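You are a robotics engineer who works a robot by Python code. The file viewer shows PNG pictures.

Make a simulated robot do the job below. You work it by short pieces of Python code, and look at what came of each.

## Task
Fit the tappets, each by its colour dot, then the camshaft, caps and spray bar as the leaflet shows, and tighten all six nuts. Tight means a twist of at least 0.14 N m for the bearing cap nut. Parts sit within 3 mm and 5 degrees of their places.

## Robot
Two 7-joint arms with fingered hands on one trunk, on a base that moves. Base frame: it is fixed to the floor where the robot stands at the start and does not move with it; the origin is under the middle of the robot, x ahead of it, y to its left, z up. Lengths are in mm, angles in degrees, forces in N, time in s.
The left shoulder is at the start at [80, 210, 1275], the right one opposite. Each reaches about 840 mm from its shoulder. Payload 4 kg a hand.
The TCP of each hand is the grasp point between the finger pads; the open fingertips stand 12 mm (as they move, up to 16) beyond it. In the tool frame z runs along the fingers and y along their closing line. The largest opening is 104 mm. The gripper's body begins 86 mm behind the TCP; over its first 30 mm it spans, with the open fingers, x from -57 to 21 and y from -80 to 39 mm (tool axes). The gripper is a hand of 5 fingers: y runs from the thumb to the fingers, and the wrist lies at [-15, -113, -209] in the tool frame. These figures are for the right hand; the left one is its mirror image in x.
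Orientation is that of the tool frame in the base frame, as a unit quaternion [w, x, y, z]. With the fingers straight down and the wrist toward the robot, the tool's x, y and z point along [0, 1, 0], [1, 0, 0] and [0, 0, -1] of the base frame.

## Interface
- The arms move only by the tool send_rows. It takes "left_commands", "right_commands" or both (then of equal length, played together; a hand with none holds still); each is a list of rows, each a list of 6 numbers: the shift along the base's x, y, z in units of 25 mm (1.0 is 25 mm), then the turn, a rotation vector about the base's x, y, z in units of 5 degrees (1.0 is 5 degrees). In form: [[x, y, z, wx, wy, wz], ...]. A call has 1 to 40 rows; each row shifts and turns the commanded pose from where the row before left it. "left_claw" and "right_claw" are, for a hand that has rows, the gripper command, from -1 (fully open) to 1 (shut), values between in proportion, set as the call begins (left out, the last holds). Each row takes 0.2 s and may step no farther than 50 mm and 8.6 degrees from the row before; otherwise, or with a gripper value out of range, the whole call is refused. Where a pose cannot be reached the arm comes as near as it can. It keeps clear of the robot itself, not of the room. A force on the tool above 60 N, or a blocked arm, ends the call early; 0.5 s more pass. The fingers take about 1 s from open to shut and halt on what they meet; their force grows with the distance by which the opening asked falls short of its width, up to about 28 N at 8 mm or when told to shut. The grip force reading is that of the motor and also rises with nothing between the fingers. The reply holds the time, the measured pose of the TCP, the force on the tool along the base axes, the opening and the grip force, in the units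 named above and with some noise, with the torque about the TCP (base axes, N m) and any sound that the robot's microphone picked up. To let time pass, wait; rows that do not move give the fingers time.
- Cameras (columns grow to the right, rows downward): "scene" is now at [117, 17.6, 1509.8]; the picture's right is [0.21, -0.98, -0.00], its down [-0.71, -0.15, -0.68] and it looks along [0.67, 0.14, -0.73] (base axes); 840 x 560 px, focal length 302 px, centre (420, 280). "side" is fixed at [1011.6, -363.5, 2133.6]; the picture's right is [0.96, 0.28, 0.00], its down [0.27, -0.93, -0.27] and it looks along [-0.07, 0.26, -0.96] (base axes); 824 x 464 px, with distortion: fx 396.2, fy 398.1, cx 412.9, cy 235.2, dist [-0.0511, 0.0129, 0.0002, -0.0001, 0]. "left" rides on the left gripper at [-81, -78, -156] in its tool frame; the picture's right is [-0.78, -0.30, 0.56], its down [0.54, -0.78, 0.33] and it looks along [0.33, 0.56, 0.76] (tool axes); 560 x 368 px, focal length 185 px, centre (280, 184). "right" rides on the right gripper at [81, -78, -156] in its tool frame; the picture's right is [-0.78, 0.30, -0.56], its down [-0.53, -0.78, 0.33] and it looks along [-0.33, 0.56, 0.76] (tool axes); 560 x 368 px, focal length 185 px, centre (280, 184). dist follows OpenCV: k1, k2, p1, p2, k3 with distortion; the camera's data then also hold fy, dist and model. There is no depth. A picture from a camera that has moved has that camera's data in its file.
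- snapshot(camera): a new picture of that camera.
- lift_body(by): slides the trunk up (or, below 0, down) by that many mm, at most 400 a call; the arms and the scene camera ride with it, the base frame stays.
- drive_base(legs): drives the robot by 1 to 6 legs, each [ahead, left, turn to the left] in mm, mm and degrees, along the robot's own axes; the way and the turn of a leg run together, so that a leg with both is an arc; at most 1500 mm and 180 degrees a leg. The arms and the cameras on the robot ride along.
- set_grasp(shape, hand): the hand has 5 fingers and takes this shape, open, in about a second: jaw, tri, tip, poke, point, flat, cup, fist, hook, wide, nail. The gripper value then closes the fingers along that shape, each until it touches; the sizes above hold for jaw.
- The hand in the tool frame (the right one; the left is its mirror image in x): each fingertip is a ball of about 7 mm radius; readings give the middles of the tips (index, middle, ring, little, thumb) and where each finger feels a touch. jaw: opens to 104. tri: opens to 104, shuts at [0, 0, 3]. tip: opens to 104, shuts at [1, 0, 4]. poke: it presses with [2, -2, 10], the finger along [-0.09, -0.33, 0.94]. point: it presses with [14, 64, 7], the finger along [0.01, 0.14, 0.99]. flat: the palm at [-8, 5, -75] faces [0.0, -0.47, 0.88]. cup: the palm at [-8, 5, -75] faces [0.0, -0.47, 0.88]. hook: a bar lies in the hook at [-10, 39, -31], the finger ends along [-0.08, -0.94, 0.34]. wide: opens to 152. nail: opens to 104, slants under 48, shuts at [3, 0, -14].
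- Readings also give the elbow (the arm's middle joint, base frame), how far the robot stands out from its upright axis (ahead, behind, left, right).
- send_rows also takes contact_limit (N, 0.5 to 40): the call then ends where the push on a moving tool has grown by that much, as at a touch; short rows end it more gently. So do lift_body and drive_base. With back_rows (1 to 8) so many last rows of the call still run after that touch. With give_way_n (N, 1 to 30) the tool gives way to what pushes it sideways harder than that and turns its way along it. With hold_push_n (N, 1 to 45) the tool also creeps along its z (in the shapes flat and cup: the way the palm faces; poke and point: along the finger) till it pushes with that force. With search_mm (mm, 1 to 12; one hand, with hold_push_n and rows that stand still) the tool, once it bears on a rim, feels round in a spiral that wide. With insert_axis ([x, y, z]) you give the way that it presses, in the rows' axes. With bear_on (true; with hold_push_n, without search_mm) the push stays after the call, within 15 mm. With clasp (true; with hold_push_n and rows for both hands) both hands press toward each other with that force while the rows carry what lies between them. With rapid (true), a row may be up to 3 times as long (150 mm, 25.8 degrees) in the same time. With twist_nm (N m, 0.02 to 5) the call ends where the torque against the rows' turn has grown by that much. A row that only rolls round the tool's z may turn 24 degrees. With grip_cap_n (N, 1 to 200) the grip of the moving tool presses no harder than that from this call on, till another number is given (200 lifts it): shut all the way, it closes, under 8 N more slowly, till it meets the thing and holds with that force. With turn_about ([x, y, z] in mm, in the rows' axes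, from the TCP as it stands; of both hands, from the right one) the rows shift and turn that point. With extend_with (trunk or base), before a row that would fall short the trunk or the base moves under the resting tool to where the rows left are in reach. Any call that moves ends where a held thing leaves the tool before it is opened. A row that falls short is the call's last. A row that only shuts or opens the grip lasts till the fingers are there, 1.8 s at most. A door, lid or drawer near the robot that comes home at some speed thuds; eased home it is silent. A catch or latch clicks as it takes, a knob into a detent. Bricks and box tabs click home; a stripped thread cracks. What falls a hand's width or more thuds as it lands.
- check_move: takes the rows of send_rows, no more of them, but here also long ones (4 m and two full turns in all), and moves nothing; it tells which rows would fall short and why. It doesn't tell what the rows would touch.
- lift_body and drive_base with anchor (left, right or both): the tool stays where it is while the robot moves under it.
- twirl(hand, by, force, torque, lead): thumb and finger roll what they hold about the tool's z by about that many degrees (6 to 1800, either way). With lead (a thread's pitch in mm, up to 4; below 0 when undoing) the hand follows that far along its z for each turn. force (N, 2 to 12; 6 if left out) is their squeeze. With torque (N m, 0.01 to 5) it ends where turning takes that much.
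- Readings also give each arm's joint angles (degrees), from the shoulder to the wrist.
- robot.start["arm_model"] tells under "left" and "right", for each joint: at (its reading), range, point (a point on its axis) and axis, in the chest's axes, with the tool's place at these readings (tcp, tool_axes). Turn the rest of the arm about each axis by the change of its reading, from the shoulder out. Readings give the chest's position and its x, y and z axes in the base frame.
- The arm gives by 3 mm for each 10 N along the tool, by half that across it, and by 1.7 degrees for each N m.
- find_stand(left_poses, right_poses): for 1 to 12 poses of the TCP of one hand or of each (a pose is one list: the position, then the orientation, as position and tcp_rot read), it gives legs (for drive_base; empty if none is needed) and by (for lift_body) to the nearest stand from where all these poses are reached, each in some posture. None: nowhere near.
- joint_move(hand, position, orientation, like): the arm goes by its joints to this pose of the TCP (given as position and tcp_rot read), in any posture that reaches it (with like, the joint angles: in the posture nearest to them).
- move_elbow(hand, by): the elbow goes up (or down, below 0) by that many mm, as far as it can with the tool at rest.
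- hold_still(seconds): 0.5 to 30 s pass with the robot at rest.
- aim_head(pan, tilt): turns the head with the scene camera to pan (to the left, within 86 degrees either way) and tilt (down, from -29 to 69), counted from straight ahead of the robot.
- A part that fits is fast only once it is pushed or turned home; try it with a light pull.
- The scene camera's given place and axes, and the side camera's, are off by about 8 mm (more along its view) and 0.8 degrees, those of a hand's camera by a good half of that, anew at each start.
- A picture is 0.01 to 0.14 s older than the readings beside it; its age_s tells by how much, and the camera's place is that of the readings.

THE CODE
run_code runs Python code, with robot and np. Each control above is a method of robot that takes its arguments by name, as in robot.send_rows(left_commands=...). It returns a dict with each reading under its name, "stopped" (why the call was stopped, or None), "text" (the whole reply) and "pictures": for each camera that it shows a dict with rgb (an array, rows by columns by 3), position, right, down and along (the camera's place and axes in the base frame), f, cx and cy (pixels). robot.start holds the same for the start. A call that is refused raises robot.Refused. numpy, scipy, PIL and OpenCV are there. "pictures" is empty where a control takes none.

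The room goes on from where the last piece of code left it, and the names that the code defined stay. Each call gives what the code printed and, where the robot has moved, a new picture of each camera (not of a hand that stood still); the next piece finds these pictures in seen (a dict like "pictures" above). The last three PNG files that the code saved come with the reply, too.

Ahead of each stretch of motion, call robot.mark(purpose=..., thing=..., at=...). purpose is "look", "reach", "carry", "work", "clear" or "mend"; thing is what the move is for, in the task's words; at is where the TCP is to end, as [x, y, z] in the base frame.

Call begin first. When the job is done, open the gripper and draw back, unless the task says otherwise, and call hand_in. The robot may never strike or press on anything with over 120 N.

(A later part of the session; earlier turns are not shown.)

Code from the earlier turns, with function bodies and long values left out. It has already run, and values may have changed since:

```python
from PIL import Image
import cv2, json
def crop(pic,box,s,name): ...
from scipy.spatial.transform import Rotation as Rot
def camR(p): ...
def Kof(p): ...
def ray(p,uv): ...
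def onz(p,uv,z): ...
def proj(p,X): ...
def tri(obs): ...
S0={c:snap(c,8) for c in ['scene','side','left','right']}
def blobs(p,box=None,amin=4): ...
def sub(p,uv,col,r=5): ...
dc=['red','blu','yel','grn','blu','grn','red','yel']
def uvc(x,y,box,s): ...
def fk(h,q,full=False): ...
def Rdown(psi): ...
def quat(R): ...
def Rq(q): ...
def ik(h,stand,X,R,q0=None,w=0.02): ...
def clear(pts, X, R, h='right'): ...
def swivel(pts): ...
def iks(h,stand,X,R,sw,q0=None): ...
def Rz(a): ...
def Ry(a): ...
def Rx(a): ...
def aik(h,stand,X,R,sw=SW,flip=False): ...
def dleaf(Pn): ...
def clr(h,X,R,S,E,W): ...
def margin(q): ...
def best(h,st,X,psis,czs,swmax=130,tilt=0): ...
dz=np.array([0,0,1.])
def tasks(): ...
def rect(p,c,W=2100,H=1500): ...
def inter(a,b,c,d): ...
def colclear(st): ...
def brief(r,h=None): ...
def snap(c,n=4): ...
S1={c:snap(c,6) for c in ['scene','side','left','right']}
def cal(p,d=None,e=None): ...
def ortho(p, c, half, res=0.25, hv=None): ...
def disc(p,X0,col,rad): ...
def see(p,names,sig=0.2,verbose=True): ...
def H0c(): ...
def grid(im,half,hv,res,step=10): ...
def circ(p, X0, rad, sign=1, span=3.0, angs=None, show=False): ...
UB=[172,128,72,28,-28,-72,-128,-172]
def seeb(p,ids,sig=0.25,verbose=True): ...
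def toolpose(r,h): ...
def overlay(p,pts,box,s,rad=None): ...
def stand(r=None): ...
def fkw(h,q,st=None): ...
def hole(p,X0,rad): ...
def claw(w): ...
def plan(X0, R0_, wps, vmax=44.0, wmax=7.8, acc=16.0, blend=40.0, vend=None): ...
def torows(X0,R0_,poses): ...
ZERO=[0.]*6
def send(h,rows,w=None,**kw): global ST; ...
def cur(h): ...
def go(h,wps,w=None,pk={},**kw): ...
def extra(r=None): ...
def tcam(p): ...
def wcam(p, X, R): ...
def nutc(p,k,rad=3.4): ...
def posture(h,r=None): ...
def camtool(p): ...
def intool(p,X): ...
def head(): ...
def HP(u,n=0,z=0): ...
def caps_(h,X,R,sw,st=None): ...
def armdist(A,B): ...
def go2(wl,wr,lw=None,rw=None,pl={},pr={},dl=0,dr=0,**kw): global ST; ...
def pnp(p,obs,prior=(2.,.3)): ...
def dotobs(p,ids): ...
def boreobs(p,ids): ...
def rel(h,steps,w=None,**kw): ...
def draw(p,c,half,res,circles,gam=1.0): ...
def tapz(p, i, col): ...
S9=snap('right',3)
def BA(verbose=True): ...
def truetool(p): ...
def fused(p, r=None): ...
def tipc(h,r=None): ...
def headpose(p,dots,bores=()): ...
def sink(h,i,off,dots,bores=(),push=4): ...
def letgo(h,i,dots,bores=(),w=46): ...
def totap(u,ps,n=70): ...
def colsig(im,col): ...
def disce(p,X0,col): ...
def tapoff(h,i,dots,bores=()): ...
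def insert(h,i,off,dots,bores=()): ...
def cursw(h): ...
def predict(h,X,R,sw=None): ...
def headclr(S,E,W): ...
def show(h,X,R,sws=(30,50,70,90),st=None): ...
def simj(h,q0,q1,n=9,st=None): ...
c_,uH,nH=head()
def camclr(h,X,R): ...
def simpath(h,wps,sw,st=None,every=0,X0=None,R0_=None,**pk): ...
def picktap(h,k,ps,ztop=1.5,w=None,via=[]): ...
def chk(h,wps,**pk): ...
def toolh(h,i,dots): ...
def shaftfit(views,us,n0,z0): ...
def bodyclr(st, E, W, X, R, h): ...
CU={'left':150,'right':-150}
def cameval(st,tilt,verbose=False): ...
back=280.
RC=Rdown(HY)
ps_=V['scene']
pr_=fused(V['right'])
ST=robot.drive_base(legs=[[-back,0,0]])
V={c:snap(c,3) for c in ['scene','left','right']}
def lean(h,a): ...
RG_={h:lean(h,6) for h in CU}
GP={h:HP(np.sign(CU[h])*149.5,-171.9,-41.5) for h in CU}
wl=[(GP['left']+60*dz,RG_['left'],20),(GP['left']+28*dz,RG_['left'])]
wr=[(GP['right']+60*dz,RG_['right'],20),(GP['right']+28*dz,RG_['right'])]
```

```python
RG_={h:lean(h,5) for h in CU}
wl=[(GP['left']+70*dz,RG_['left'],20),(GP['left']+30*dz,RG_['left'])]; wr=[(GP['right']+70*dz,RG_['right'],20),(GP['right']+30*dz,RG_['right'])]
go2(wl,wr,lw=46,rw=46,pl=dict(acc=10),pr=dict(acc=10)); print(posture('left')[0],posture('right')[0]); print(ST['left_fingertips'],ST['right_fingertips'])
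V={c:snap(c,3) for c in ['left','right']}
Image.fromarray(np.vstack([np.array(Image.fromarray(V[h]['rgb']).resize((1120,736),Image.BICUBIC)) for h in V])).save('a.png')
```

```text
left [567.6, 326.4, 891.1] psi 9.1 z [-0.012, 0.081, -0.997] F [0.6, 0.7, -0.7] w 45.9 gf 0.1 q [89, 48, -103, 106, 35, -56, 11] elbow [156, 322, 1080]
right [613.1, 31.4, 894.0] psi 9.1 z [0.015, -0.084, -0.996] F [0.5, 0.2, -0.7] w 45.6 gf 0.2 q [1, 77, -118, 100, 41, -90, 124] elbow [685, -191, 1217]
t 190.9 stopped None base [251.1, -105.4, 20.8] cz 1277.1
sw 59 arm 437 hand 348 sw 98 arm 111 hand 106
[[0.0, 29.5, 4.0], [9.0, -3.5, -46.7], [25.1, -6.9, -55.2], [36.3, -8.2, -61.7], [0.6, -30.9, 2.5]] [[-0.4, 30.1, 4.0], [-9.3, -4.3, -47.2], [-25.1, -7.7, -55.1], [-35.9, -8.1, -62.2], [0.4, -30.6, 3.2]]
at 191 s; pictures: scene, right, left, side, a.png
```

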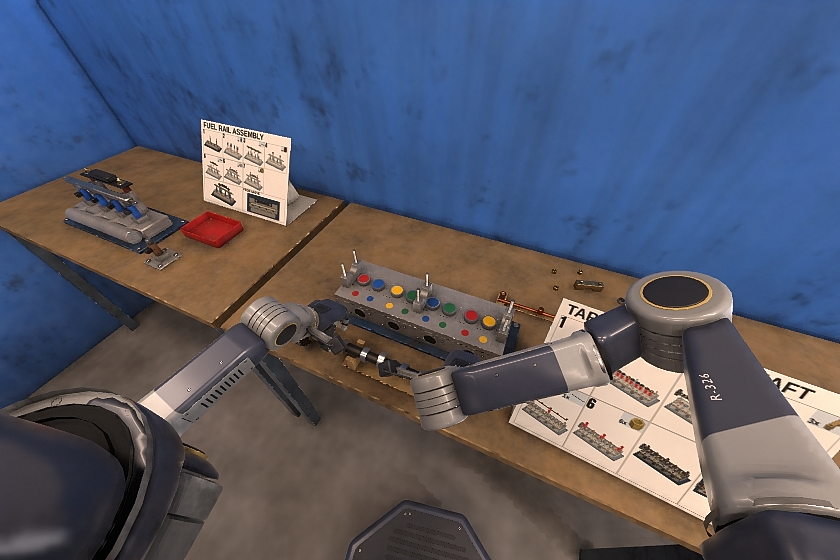

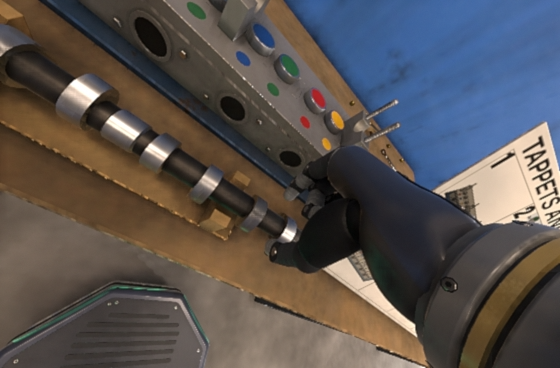

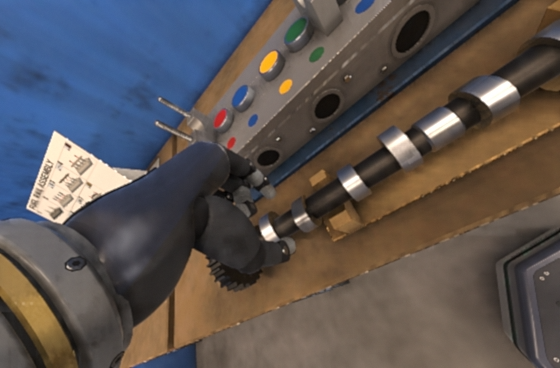

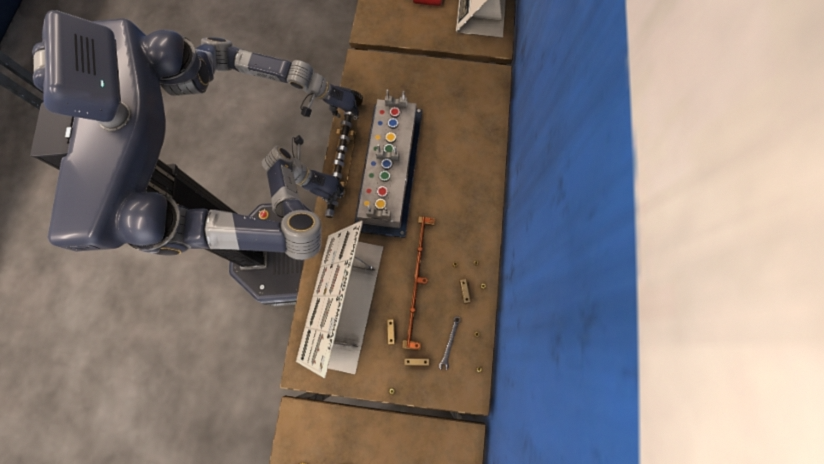

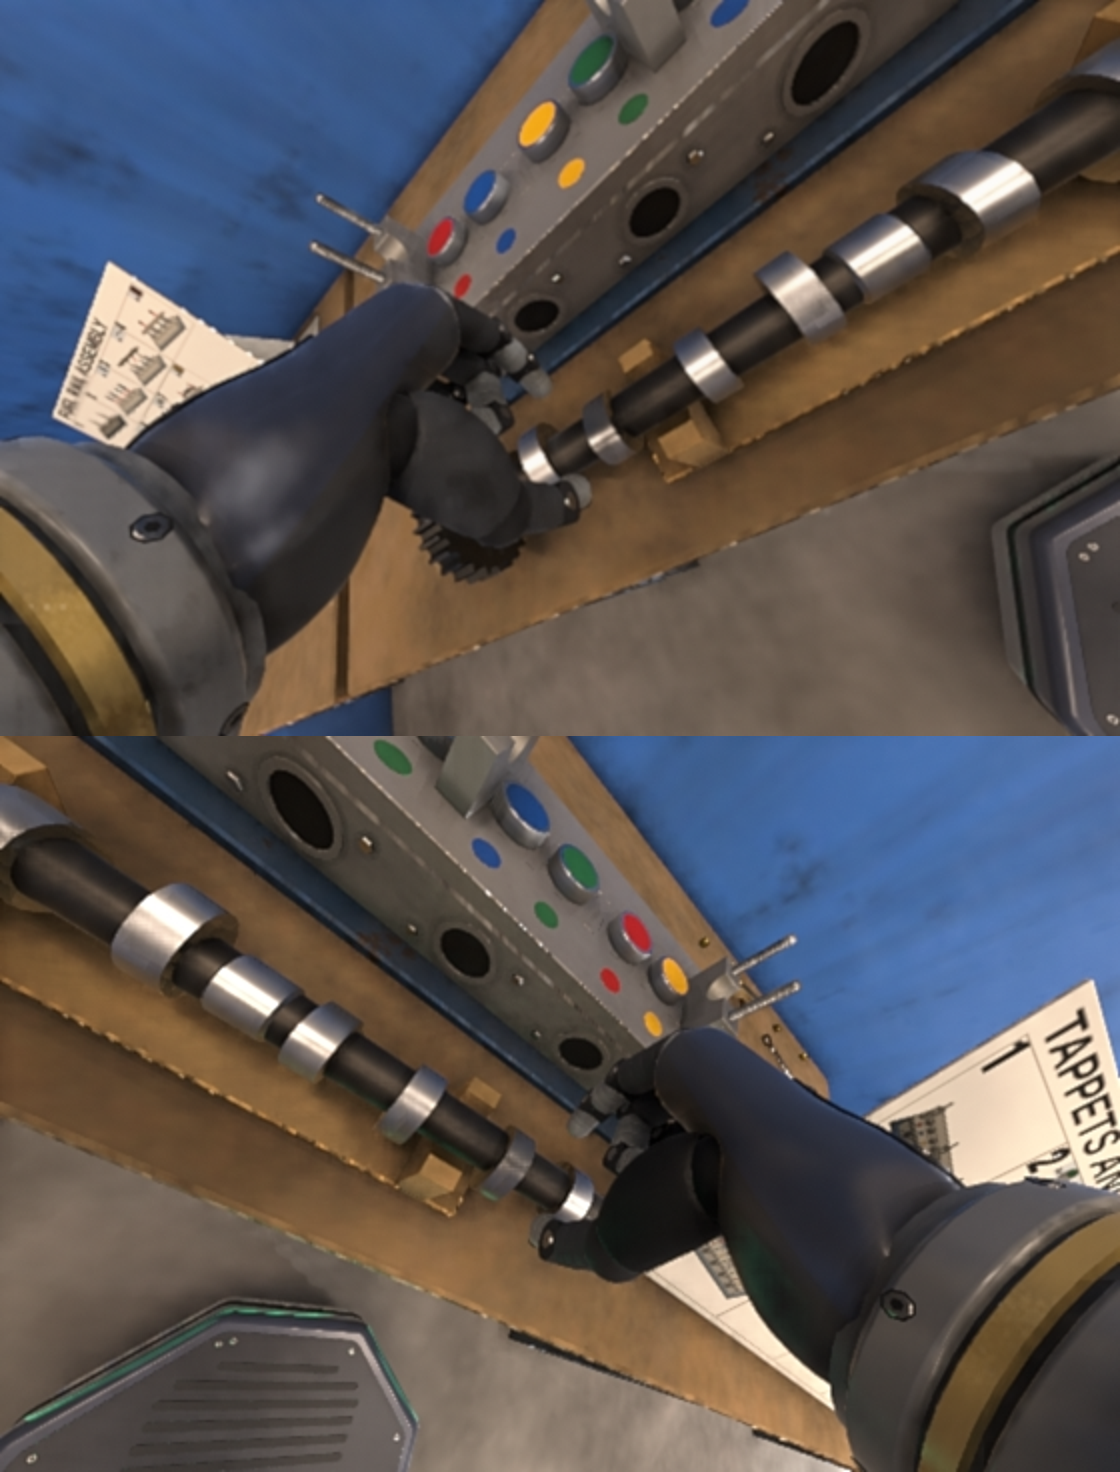

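```python
def headpose2(p,dots,taps):
    fused(p)
    for it in range(2): e=pnp(p,dotobs(p,dots)+[(HP(UB[i],0,11.8),disce(p,HP(UB[i],0,11.8),dc[i])[0]) for i in taps],(2,.15))
    return e
print(headpose2(V['left'],[0,1,2,3],[1,2]),headpose2(V['right'],[3,4,5,6,7],[5,6]))
for h in V: print(h,np.round(truetool(V[h])[0]-ST[h+'_position'],1),np.round([(truetool(V[h])[0]-GP[h])@a for a in (uH,nH,dz)],1))
shaftfit([V['left']],[150,100,50],-171.9,-41.5); shaftfit([V['right']],[-150,-50,50],-171.9,-41.5)
def camov(p,c,u0=0,half=200,hv=35,res=0.25):
    # unrolled view of the shaft along its side that faces the camera
    q=cal(p); v=q['position']-c; a=np.array([v@nH,v[2]]); a/=np.linalg.norm(a); e=a[0]*nH+a[1]*dz; t=a[1]*nH-a[0]*dz
    A,B=np.meshgrid(np.arange(-half,half+1e-6,res)+u0,np.arange(-hv,hv+1e-6,res)); rr=np.sqrt(np.clip(14**2-B**2,0,None))
    X=c-A[...,None]*uH-B[...,None]*t+rr[...,None]*e; uv=proj(q,X.reshape(-1,3)).reshape(*A.shape,2).astype(np.float32)
    im=(255*(cv2.remap(p['rgb'],uv[...,0],uv[...,1],cv2.INTER_CUBIC)/255.)**.7).astype(np.uint8); return grid(im,half,hv,res)
c0=HP(0,-171.9,-41.5)
Image.fromarray(np.vstack([camov(V[h],c0,0,100,25,0.125) for h in V])).save('a.png')
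```

```text
(array([ 0.58,  1.56, -0.35,  0.09, -0.08,  0.  ]), 0.06) (array([-0.4 ,  0.08, -0.53, -0.  , -0.17, -0.06]), 0.05)
left [ 0.9 -0.   1.1] [-1.   1.6 29. ]
right [ 0.3  0.9 -2. ] [ 0.6 -0.9 28.7]
left 150 [0.91 0.41] -12.1 12.1 mid 0.0
left 100 [0.91 0.41] -17.9 12.0 mid -2.95
left 50 [0.91 0.41] -12.3 11.9 mid -0.2
[-0.95566829 -0.43496909]
right -150 [0.91 0.42] -12.5 12.0 mid -0.25
right -50 [0.91 0.42] -12.1 11.8 mid -0.15
right 50 [0.91 0.42] -12.1 12.0 mid -0.05
[-0.13607418 -0.0631175 ]
at 191 s; pictures: a.png
```

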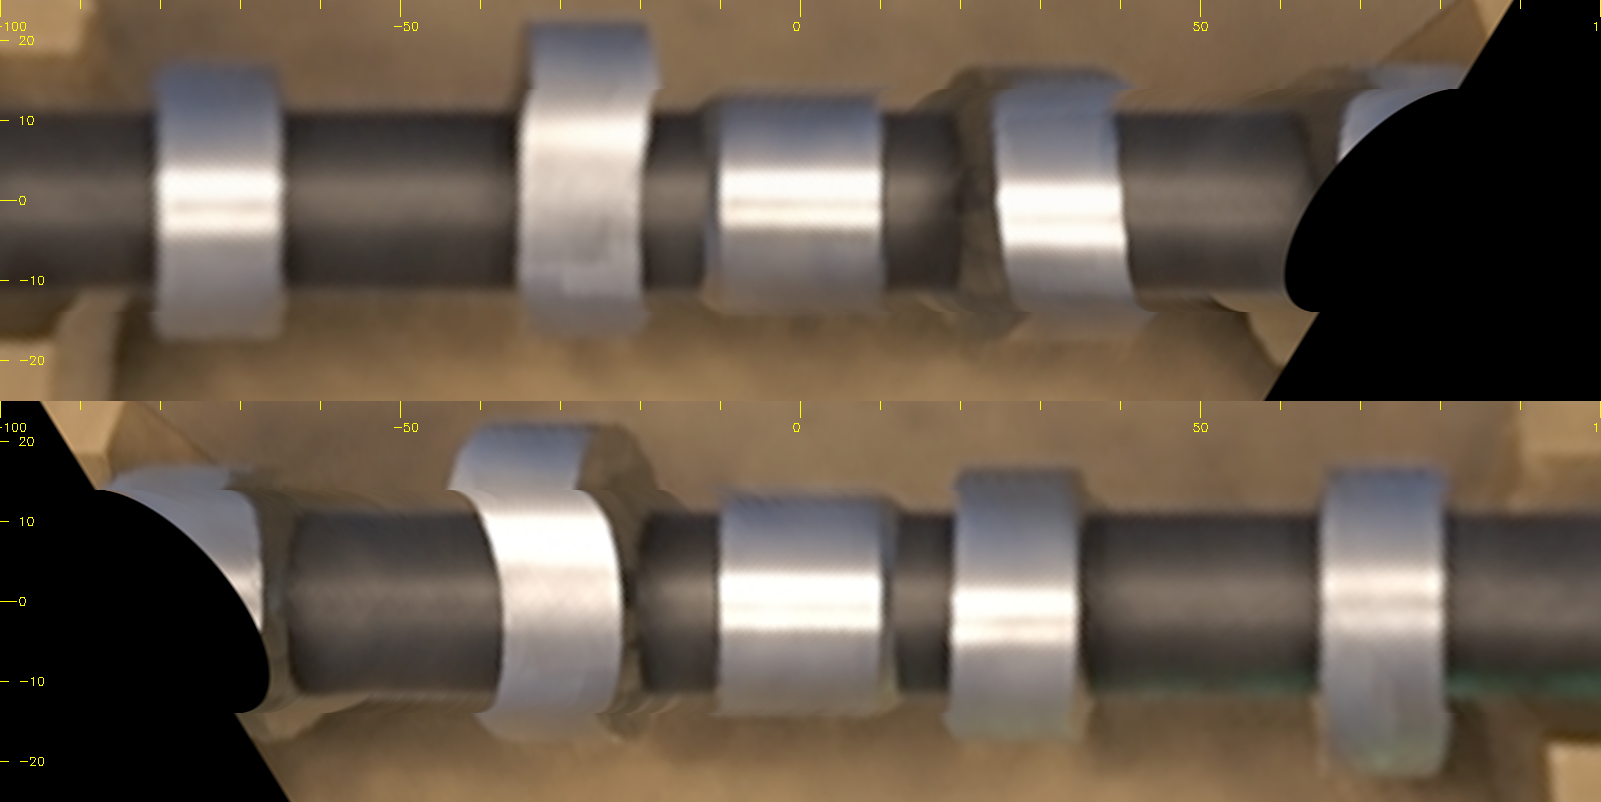

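```python
def rel2(sl,sr,lw=None,rw=None,**kw):
    global ST
    f=lambda S:[[*(np.array(s,float)[:3]/25),*(np.array(s[3:],float)/5 if len(s)>3 else [0,0,0])] for s in S]
    if lw is not None: kw['left_claw']=claw(lw)
    if rw is not None: kw['right_claw']=claw(rw)
    ST=robot.send_rows(left_commands=f(sl),right_commands=f(sr),**kw); return ST
al=1.2*uH-1.6*nH; ar=-0.8*uH+0.9*nH
rel2([al-5*dz,-9*dz,-9*dz,-5*dz],[ar-5*dz,-9*dz,-9*dz,-4.7*dz]); brief(ST); extra()
V={c:snap(c,2) for c in ['left','right']}
print(headpose2(V['left'],[0,1,2,3],[1,2]),headpose2(V['right'],[4,5,6,7],[5,6]))
E_={h:np.array([(truetool(V[h])[0]-GP[h])@a for a in (uH,nH,dz)]) for h in V}; print(E_)
Image.fromarray(np.hstack([np.array(Image.fromarray(V[h]['rgb']).crop((200,140,360,290)).resize((800,750),Image.BICUBIC)) for h in V])).save('a.png')
```

```text
left [564.9, 327.6, 864.8] psi 9.1 z [-0.012, 0.078, -0.997] F [0.0, 0.0, 0.5] w 45.8 gf 0.1 q [91, 46, -107, 103, 33, -51, 10] elbow [152, 316, 1075]
right [613.8, 32.1, 864.5] psi 9.1 z [0.015, -0.084, -0.996] F [-0.2, -0.7, -0.3] w 45.7 gf 0.1 q [0, 74, -121, 97, 38, -87, 125] elbow [679, -187, 1206]
t 192.0 stopped None base [251.1, -105.4, 20.8] cz 1277.5
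{"left joints allow a turn about the tool's z of": [190.0, -110.0], "right joints allow a turn about the tool's z of": [80.0, -80.0]}
(array([ 0.42,  0.76,  0.27,  0.1 , -0.06,  0.  ]), 0.06) (array([ 0.71, -0.34, -0.  ,  0.02, -0.12, -0.08]), 0.08)
{'left': array([ 0.69191452, -1.44648283,  2.2746276 ]), 'right': array([ 0.68828938, -0.28443353, -0.0479429 ])}
at 192 s; pictures: scene, right, left, side, a.png
```

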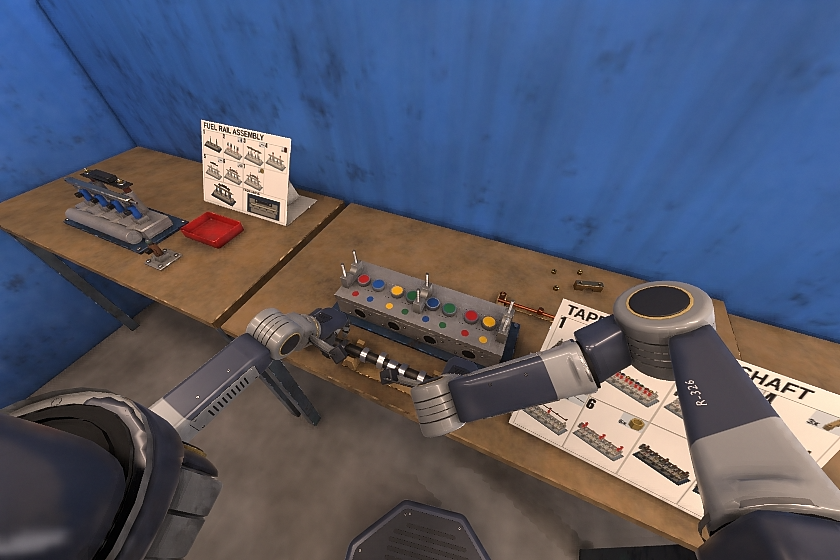

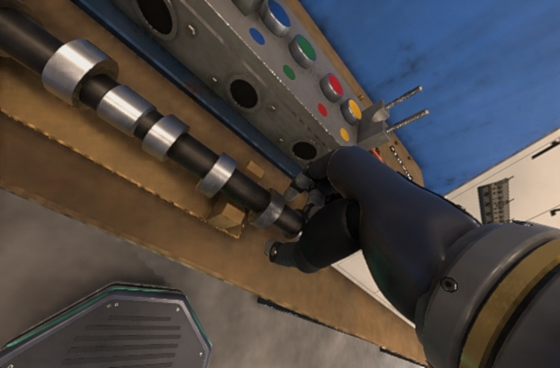

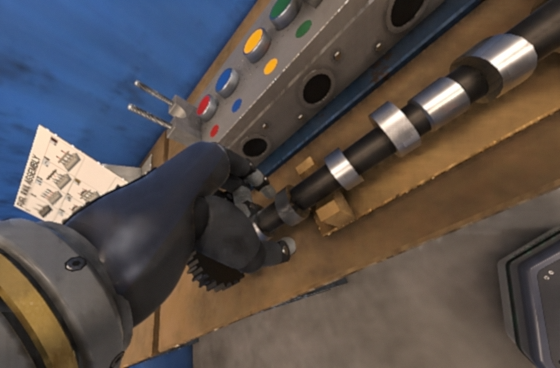

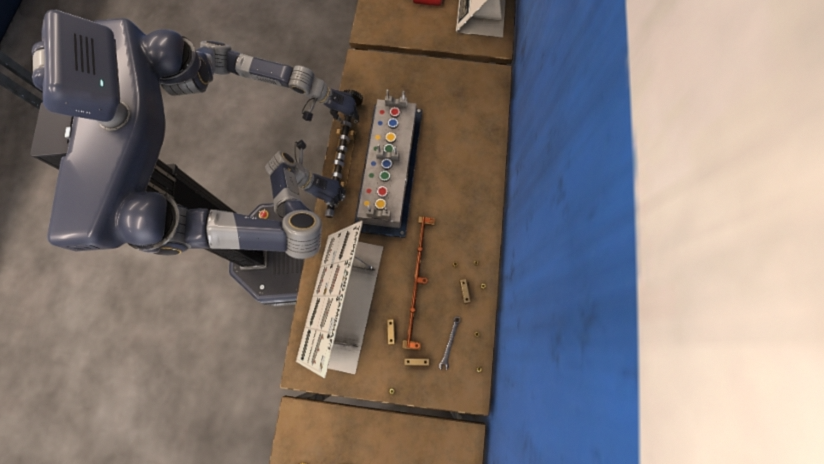

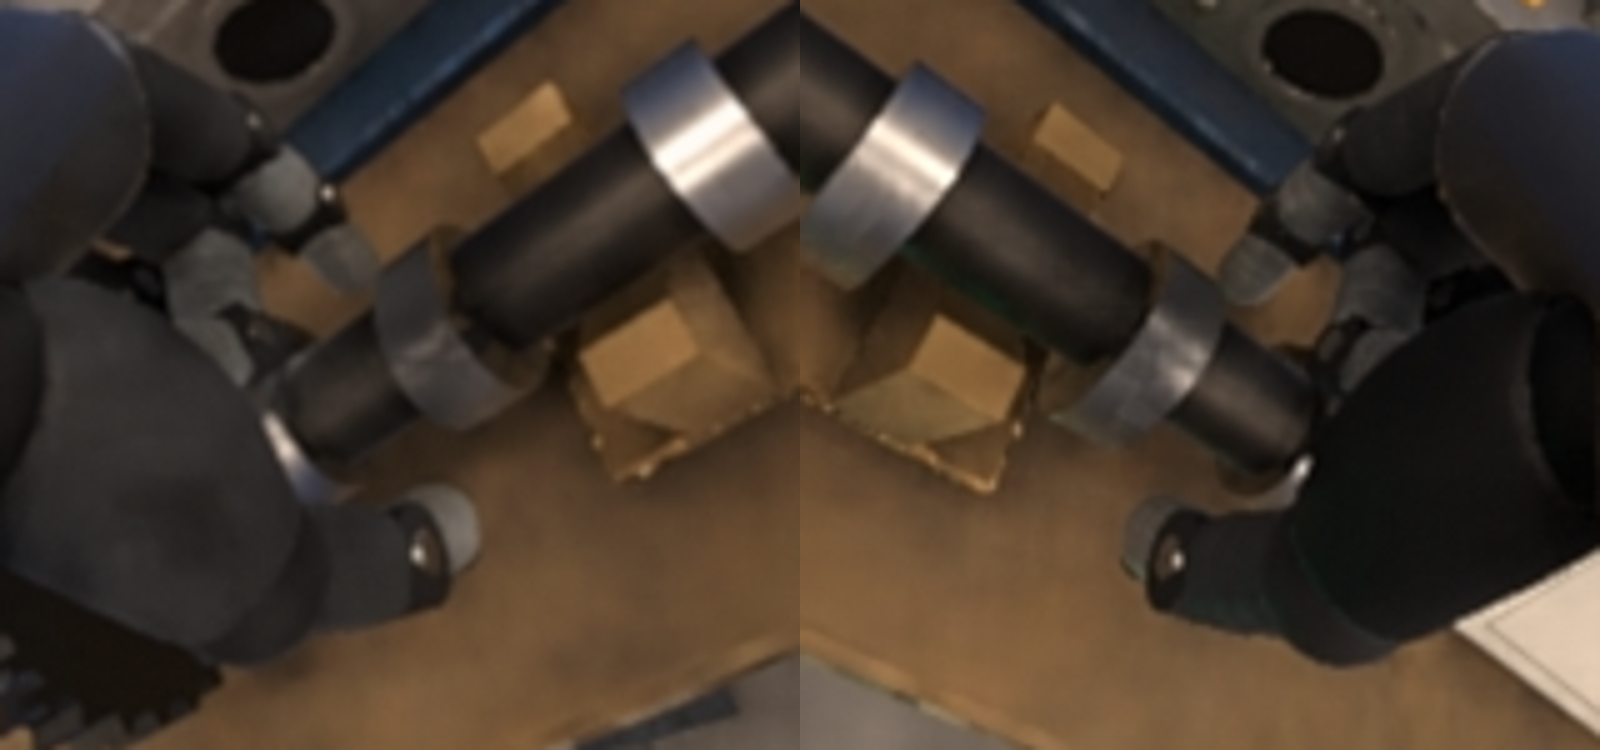

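```python
rel2([0.9*nH-2.4*dz,0*dz],[0*dz,0*dz],lw=0,rw=0,grip_cap_n=200)
rel2([0*dz],[0*dz],lw=0,rw=0); brief(ST); extra(); print(ST['left_fingertips'],ST['right_fingertips'])
V={c:snap(c,2) for c in ['left','right']}; VG=V
print(headpose2(V['left'],[0,1,2,3],[1,2]),headpose2(V['right'],[4,5,6,7],[5,6]))
E_={h:np.array([(truetool(V[h])[0]-GP[h])@a for a in (uH,nH,dz)]) for h in V}; print(E_)
robot.mark(purpose='carry',thing='camshaft',at=np.round(HP(149.5,0,34),1).tolist())
rel2([3*dz,5*dz,5*dz,3*dz,0*dz,0*dz],[3*dz,5*dz,5*dz,3*dz,0*dz,0*dz]); brief(ST); extra(); print(ST['left_fingertips'],ST['right_fingertips'])
V={c:snap(c,2) for c in ['left','right']}
print(headpose2(V['left'],[0,1,2,3],[1,2]),headpose2(V['right'],[4,5,6,7],[5,6]))
print({h:np.round([(truetool(V[h])[0]-GP[h])@a for a in (uH,nH,dz)],1) for h in V})
shaftfit([V['left']],[100,50],-171.9,-41.5+13); shaftfit([V['right']],[-100,-50],-171.9,-41.5+13)
Image.fromarray(np.hstack([np.array(Image.fromarray(V[h]['rgb']).crop((200,140,360,290)).resize((800,750),Image.BICUBIC)) for h in V])).save('a.png')
```

```text
left [565.2, 330.0, 860.3] psi 9.1 z [-0.018, 0.081, -0.997] F [-0.7, 0.6, -5.9] w 15.6 gf 28.1 q [91, 46, -107, 102, 33, -51, 10] elbow [154, 311, 1072]
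right [612.8, 31.5, 863.1] psi 9.0 z [0.017, -0.085, -0.996] F [0.2, -2.5, 0.8] w 14.5 gf 27.9 q [0, 74, -121, 97, 38, -87, 126] elbow [680, -186, 1202]
t 194.4 stopped None base [251.1, -105.4, 20.8] cz 1278.7
{'left_mean force': [-0.23, 0.04, -0.85], 'left_touch': [[-1.6, 12.2, 1.5], None, None, None, [-0.2, -11.2, 0.9]], 'right_mean force': [0.25, -0.77, 0.09], 'right_touch': [[1.1, 11.5, 3.1], None, None, None, [-0.1, -12.1, 2.5]], "left joints allow a turn about the tool's z of": [190.0, -110.0], "right joints allow a turn about the tool's z of": [80.0, -80.0]}
[[-1.2, 14.5, 3.3], [9.0, -3.0, -56.0], [24.8, -6.5, -63.9], [36.4, -7.4, -69.4], [-1.6, -15.4, 2.5]] [[1.5, 15.3, 4.2], [-8.3, -3.5, -56.9], [-24.0, -6.1, -63.7], [-36.5, -6.4, -68.5], [0.5, -15.4, 2.9]]
(array([ 0.39,  1.02, -0.56, -0.01, -0.03,  0.07]), 0.06) (array([ 0.64, -0.17,  0.09, -0.1 , -0.04, -0.08]), 0.05)
{'left': array([ 1.66795516, -1.11428847, -1.60434396]), 'right': array([ 0.67926114, -0.26544977, -0.47489323])}
left [566.3, 329.0, 880.7] psi 9.1 z [-0.014, 0.085, -0.996] F [0.5, 2.0, -15.5] w 15.1 gf 28.0 q [91, 47, -105, 105, 34, -54, 11] elbow [154, 317, 1078]
right [615.4, 31.6, 879.2] psi 9.0 z [0.017, -0.085, -0.996] F [-0.4, -1.0, -7.1] w 14.4 gf 28.0 q [1, 76, -119, 99, 39, -89, 124] elbow [684, -189, 1209]
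t 195.8 stopped None base [251.1, -105.4, 20.8] cz 1277.7
{'left_mean force': [-0.21, 1.85, -15.03], 'left_touch': [[-0.1, 11.4, 2.6], None, None, None, [0.8, -10.7, 0.1]], 'right_mean force': [0.37, -1.11, -7.48], 'right_touch': [[1.6, 11.5, 3.3], None, None, None, [0.0, -12.6, 1.6]], "left joints allow a turn about the tool's z of": [190.0, -100.0], "right joints allow a turn about the tool's z of": [80.0, -80.0]}
[[-0.9, 15.5, 4.5], [8.1, -3.5, -58.6], [25.1, -3.8, -65.5], [37.3, -6.1, -70.0], [-1.6, -15.4, 2.5]] [[1.5, 15.3, 4.2], [-7.3, -2.0, -59.1], [-25.7, -3.8, -65.6], [-37.7, -5.4, -71.3], [0.5, -15.4, 2.9]]
(array([-0.1 ,  0.51,  0.7 ,  0.06, -0.03,  0.06]), 0.04) (array([ 1.27,  0.1 ,  0.52,  0.  , -0.1 , -0.1 ]), 0.14)
{'left': array([ 0.7, -0. , 17.7]), 'right': array([-0.5,  1.6, 16.7])}
left 100 [0.88 0.48] -8.8 16.1 mid 3.65
left 50 [0.88 0.48] -8.5 16.3 mid 3.9
[3.32134117 1.79424576]
right -100 [0.88 0.47] -8.4 15.7 mid 3.65
right -50 [0.88 0.47] -9.0 15.9 mid 3.45
[3.14109304 1.65409627]
at 196 s; pictures: scene, right, left, side, a.png
```

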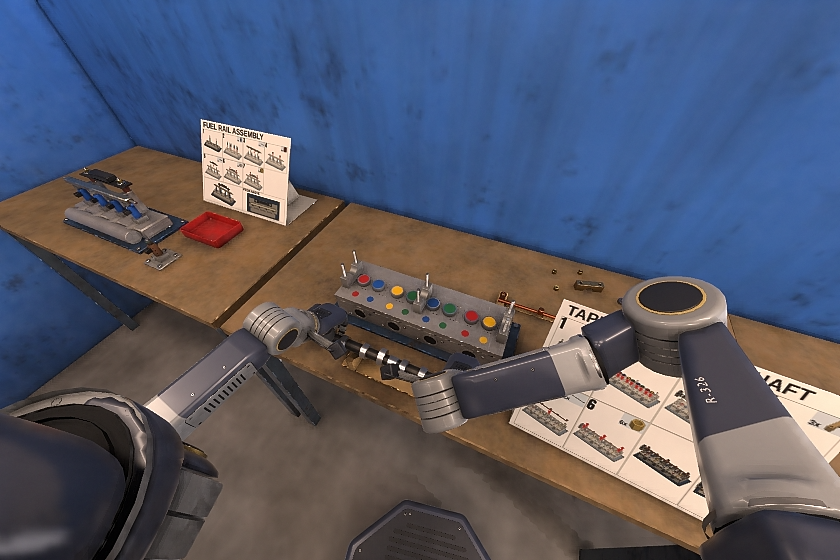

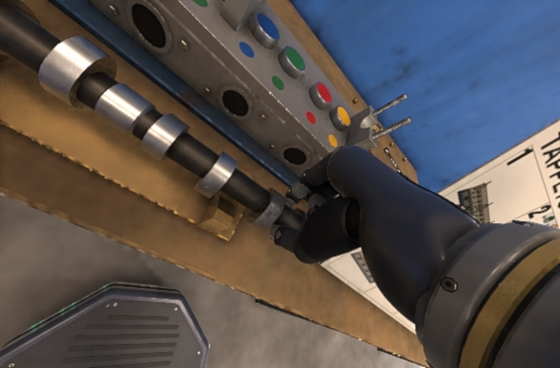

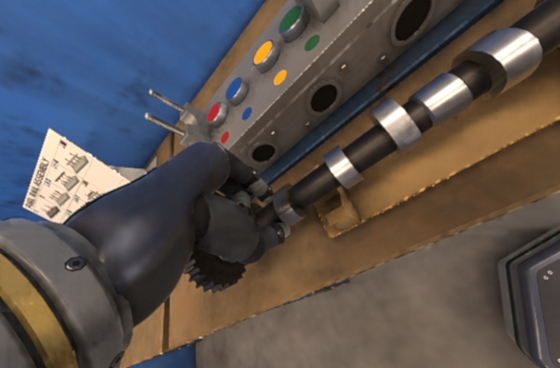

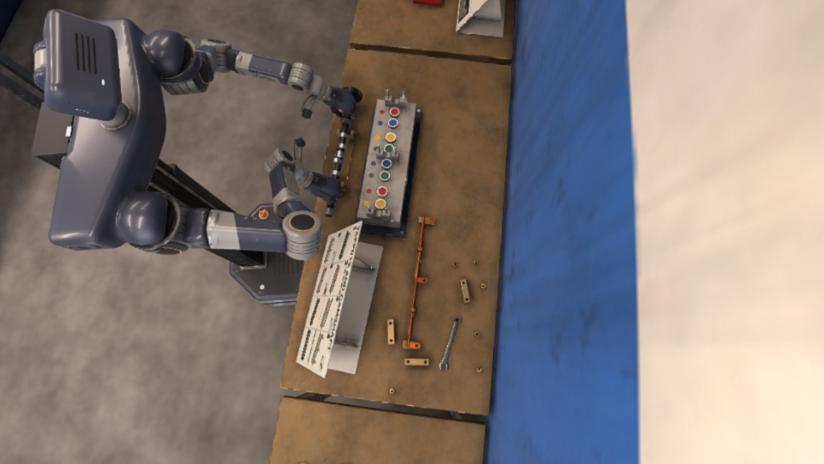

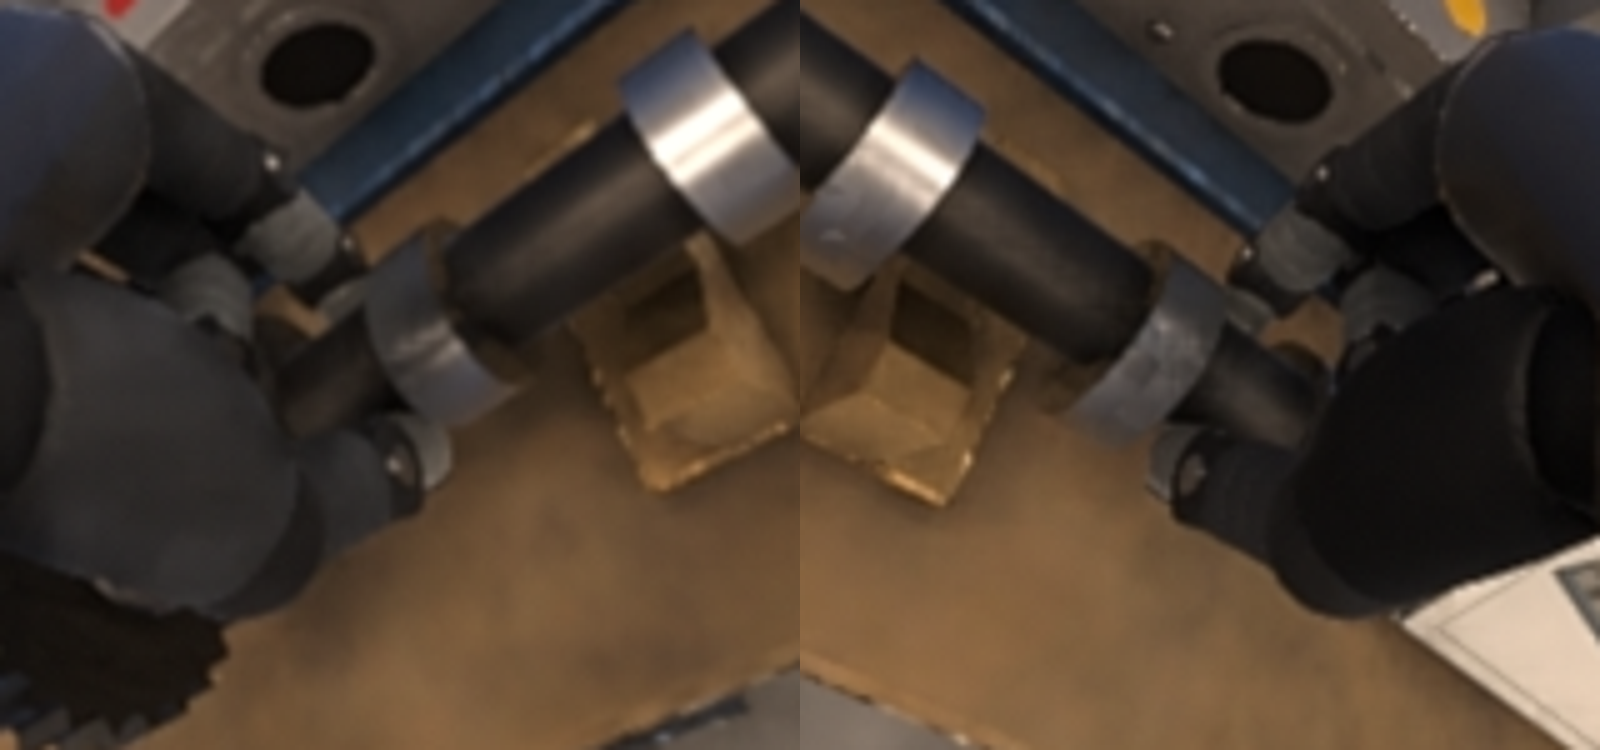

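```python
o=np.zeros(3); I3=np.eye(3)
po=plan(o,I3,[(dz*140,I3,45),(dz*140+171.2*nH,I3,28),(dz*84+171.2*nH,I3)],vmax=30,acc=6)
print([np.round([p_[0]@nH-171.2,p_[0][2]-24]).astype(int).tolist() for p_ in po])
rows=torows(o,I3,po)
t=robot.check_move(left_commands=rows,right_commands=rows)['text']; print(t[:200])
if t.startswith('every'):
    ST=robot.send_rows(left_commands=rows+[ZERO],right_commands=rows+[ZERO]); brief(ST); extra(); print(posture('left')[0],posture('right')[0])
    V={c:snap(c,3) for c in ['left','right']}
    Image.fromarray(np.vstack([np.array(Image.fromarray(V[h]['rgb']).resize((1120,736),Image.BICUBIC)) for h in V])).save('a.png')
```

```text
[[-171, -20], [-171, -10], [-171, 6], [-171, 27], [-171, 55], [-170, 84], [-156, 108], [-128, 116], [-99, 116], [-70, 116], [-41, 116], [-15, 114], [-1, 99], [0, 82], [0, 70], [0, 63], [0, 60]]
every row is in reach
left fingertips at the last pose, as now bent (base frame): [[750.0, 358.0, 958.0], [732.0, 358.0, 1022.0], [728.0, 374.0, 1030.0], [724.0, 386.0, 1035.0], [720.0, 353.0, 960.0]]
left [737.7, 355.0, 963.6] psi 9.1 z [-0.016, 0.082, -0.996] F [-1.1, 1.2, -15.3] w 14.6 gf 28.1 q [49, 64, -79, 78, 48, -60, 15] elbow [328, 375, 1140]
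right [785.6, 58.7, 964.2] psi 9.0 z [0.017, -0.085, -0.996] F [0.9, -1.6, -7.3] w 14.0 gf 28.0 q [11, 86, -107, 82, 50, -76, 93] elbow [702, -241, 1265]
t 199.8 stopped None base [251.1, -105.4, 20.8] cz 1277.9
{'left_touch': [[0.4, 12.0, 1.9], None, None, None, [-0.2, -10.5, 0.3]], 'right_touch': [[0.5, 10.8, 2.6], None, None, None, [0.8, -11.9, 2.3]], "left joints allow a turn about the tool's z of": [90.0, -130.0], "right joints allow a turn about the tool's z of": [90.0, -150.0]}
sw 65 arm 400 hand 314 sw 101 arm 105 hand 79
at 200 s; pictures: scene, right, left, side, a.png
```

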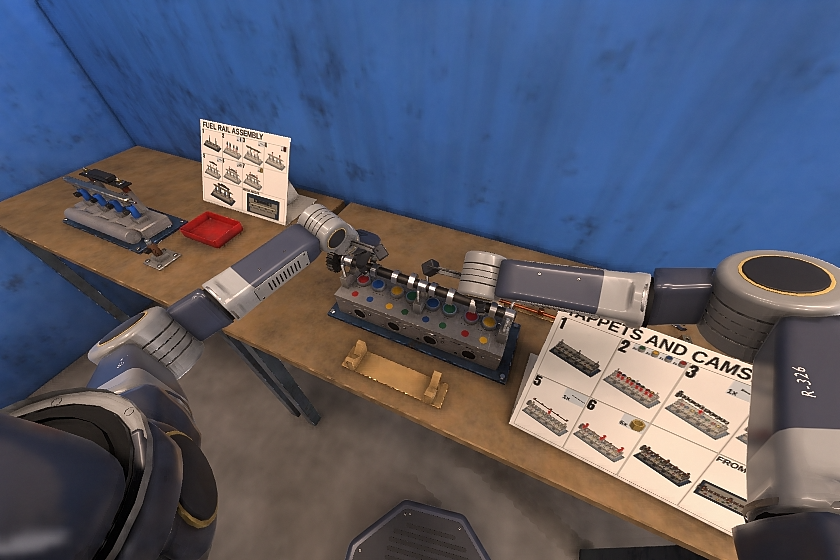

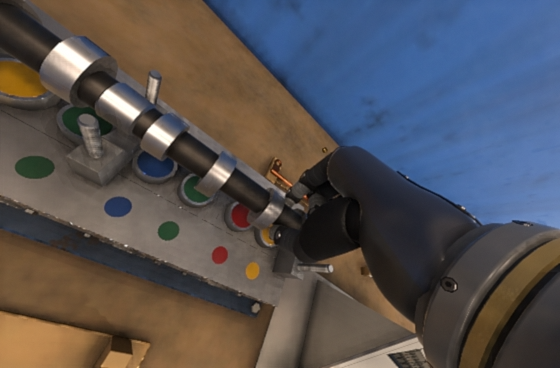

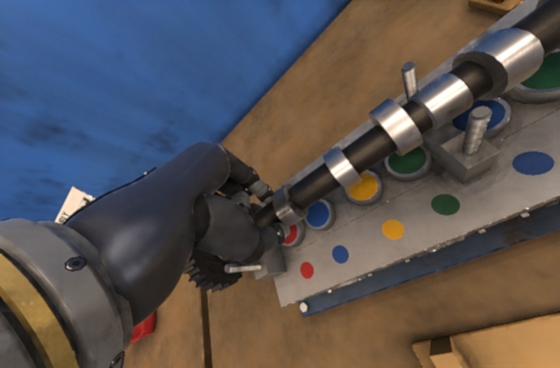

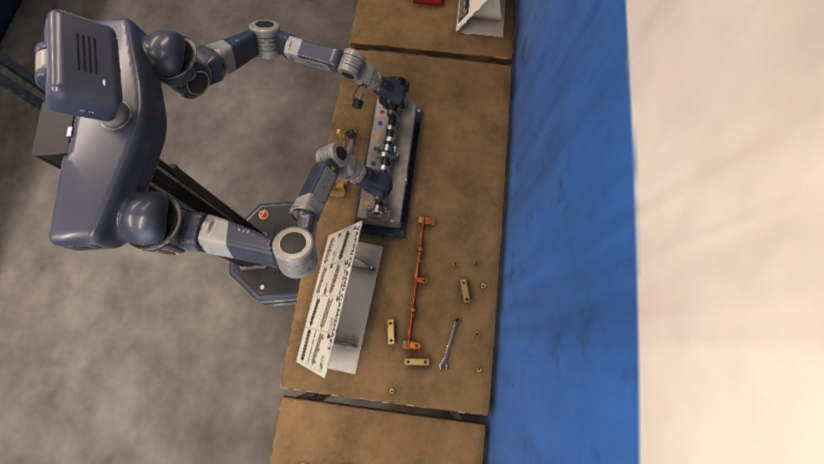

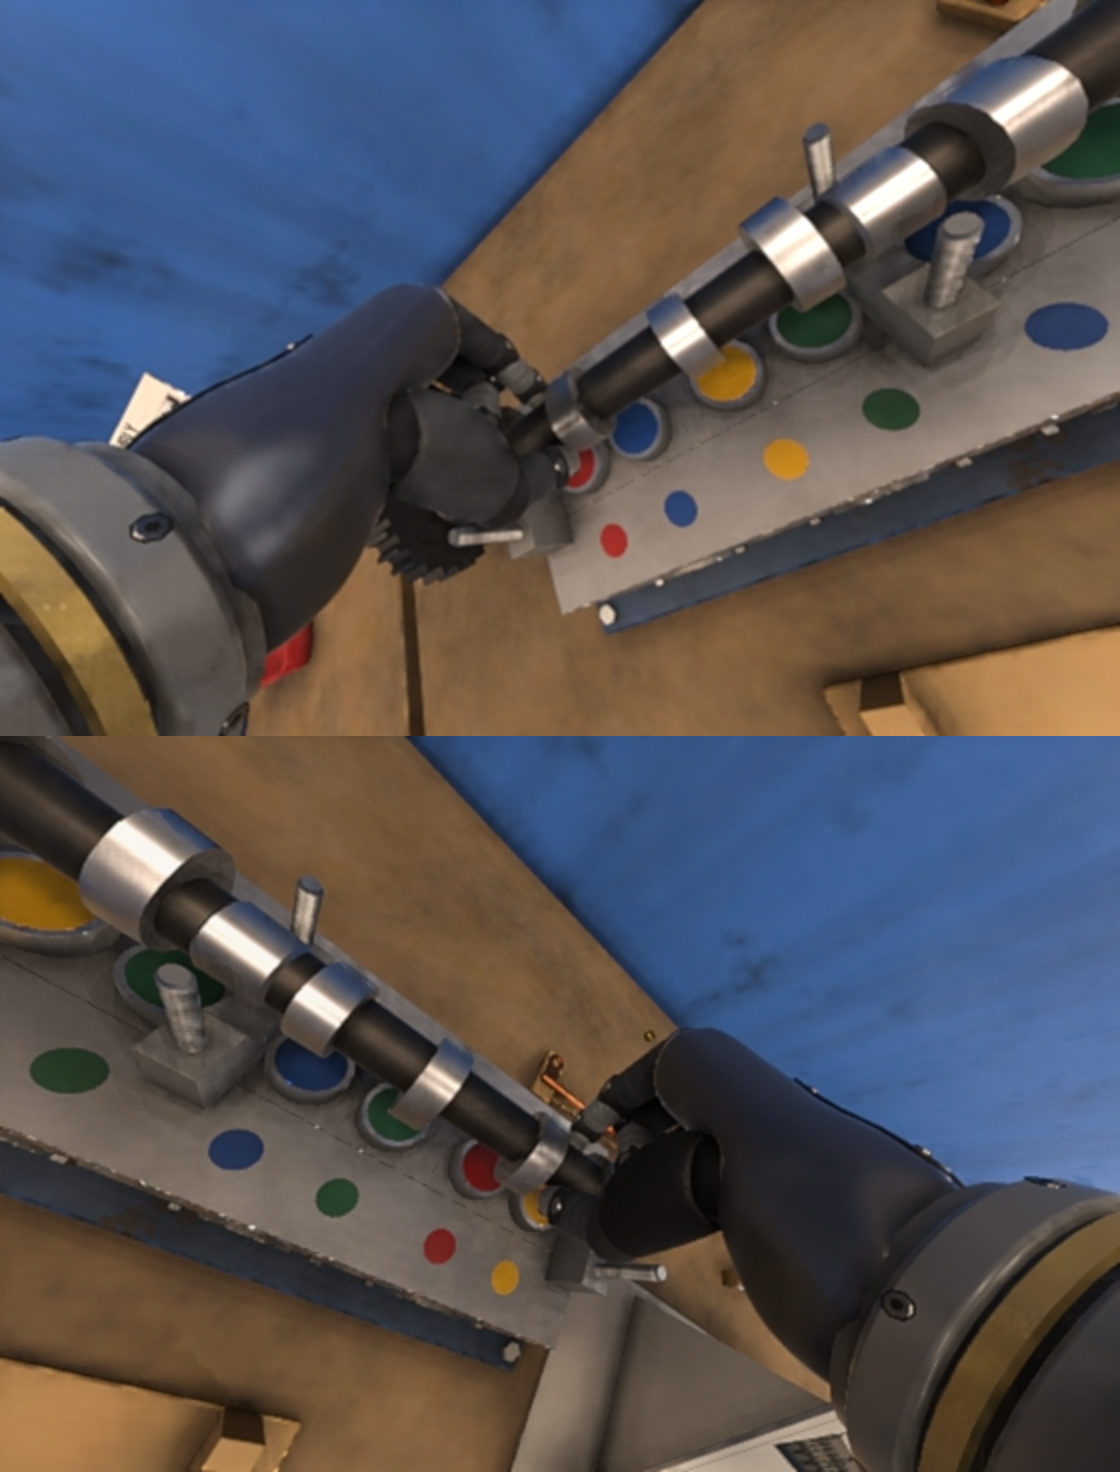

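```python
print(headpose(V['left'],[0,1,2,3,4]),headpose(V['right'],[3,4,5,6,7]))
SH={}
for h in V:
    X0,R0h=truetool(VG[h]); t=R0h.T@(GP[h]-X0); X,R=truetool(V[h]); v=X+R@t-HP(np.sign(CU[h])*149.5); SH[h]=np.array([v@uH,v@nH,v[2]]); print(h,np.round(SH[h],2))
m=(SH['left']+SH['right'])/2
c0=HP(0,m[1],m[2])
Image.fromarray(np.vstack([camov(V[h],c0,0,100,25,0.125) for h in V])).save('a.png')
Image.fromarray(np.vstack([draw(p,HP(209,0,34),30,0.08,[],.7) for p in (S9,)]+[camov(S0['left'],HP(0,-171.9,-41.5),-209,30,20,0.08),camov(S1['scene'],HP(0,-171.9,-41.5),-209,30,20,0.08)])).save('b.png')
```

```text
(array([ 0.25,  0.01, -0.39, -0.01, -0.02,  0.06]), 0.05) (array([ 0.06,  0.12, -0.36, -0.02, -0.04,  0.03]), 0.03)
left [-0.73  3.04 60.19]
right [-0.78  2.13 59.31]
at 200 s; pictures: a.png, b.png
```

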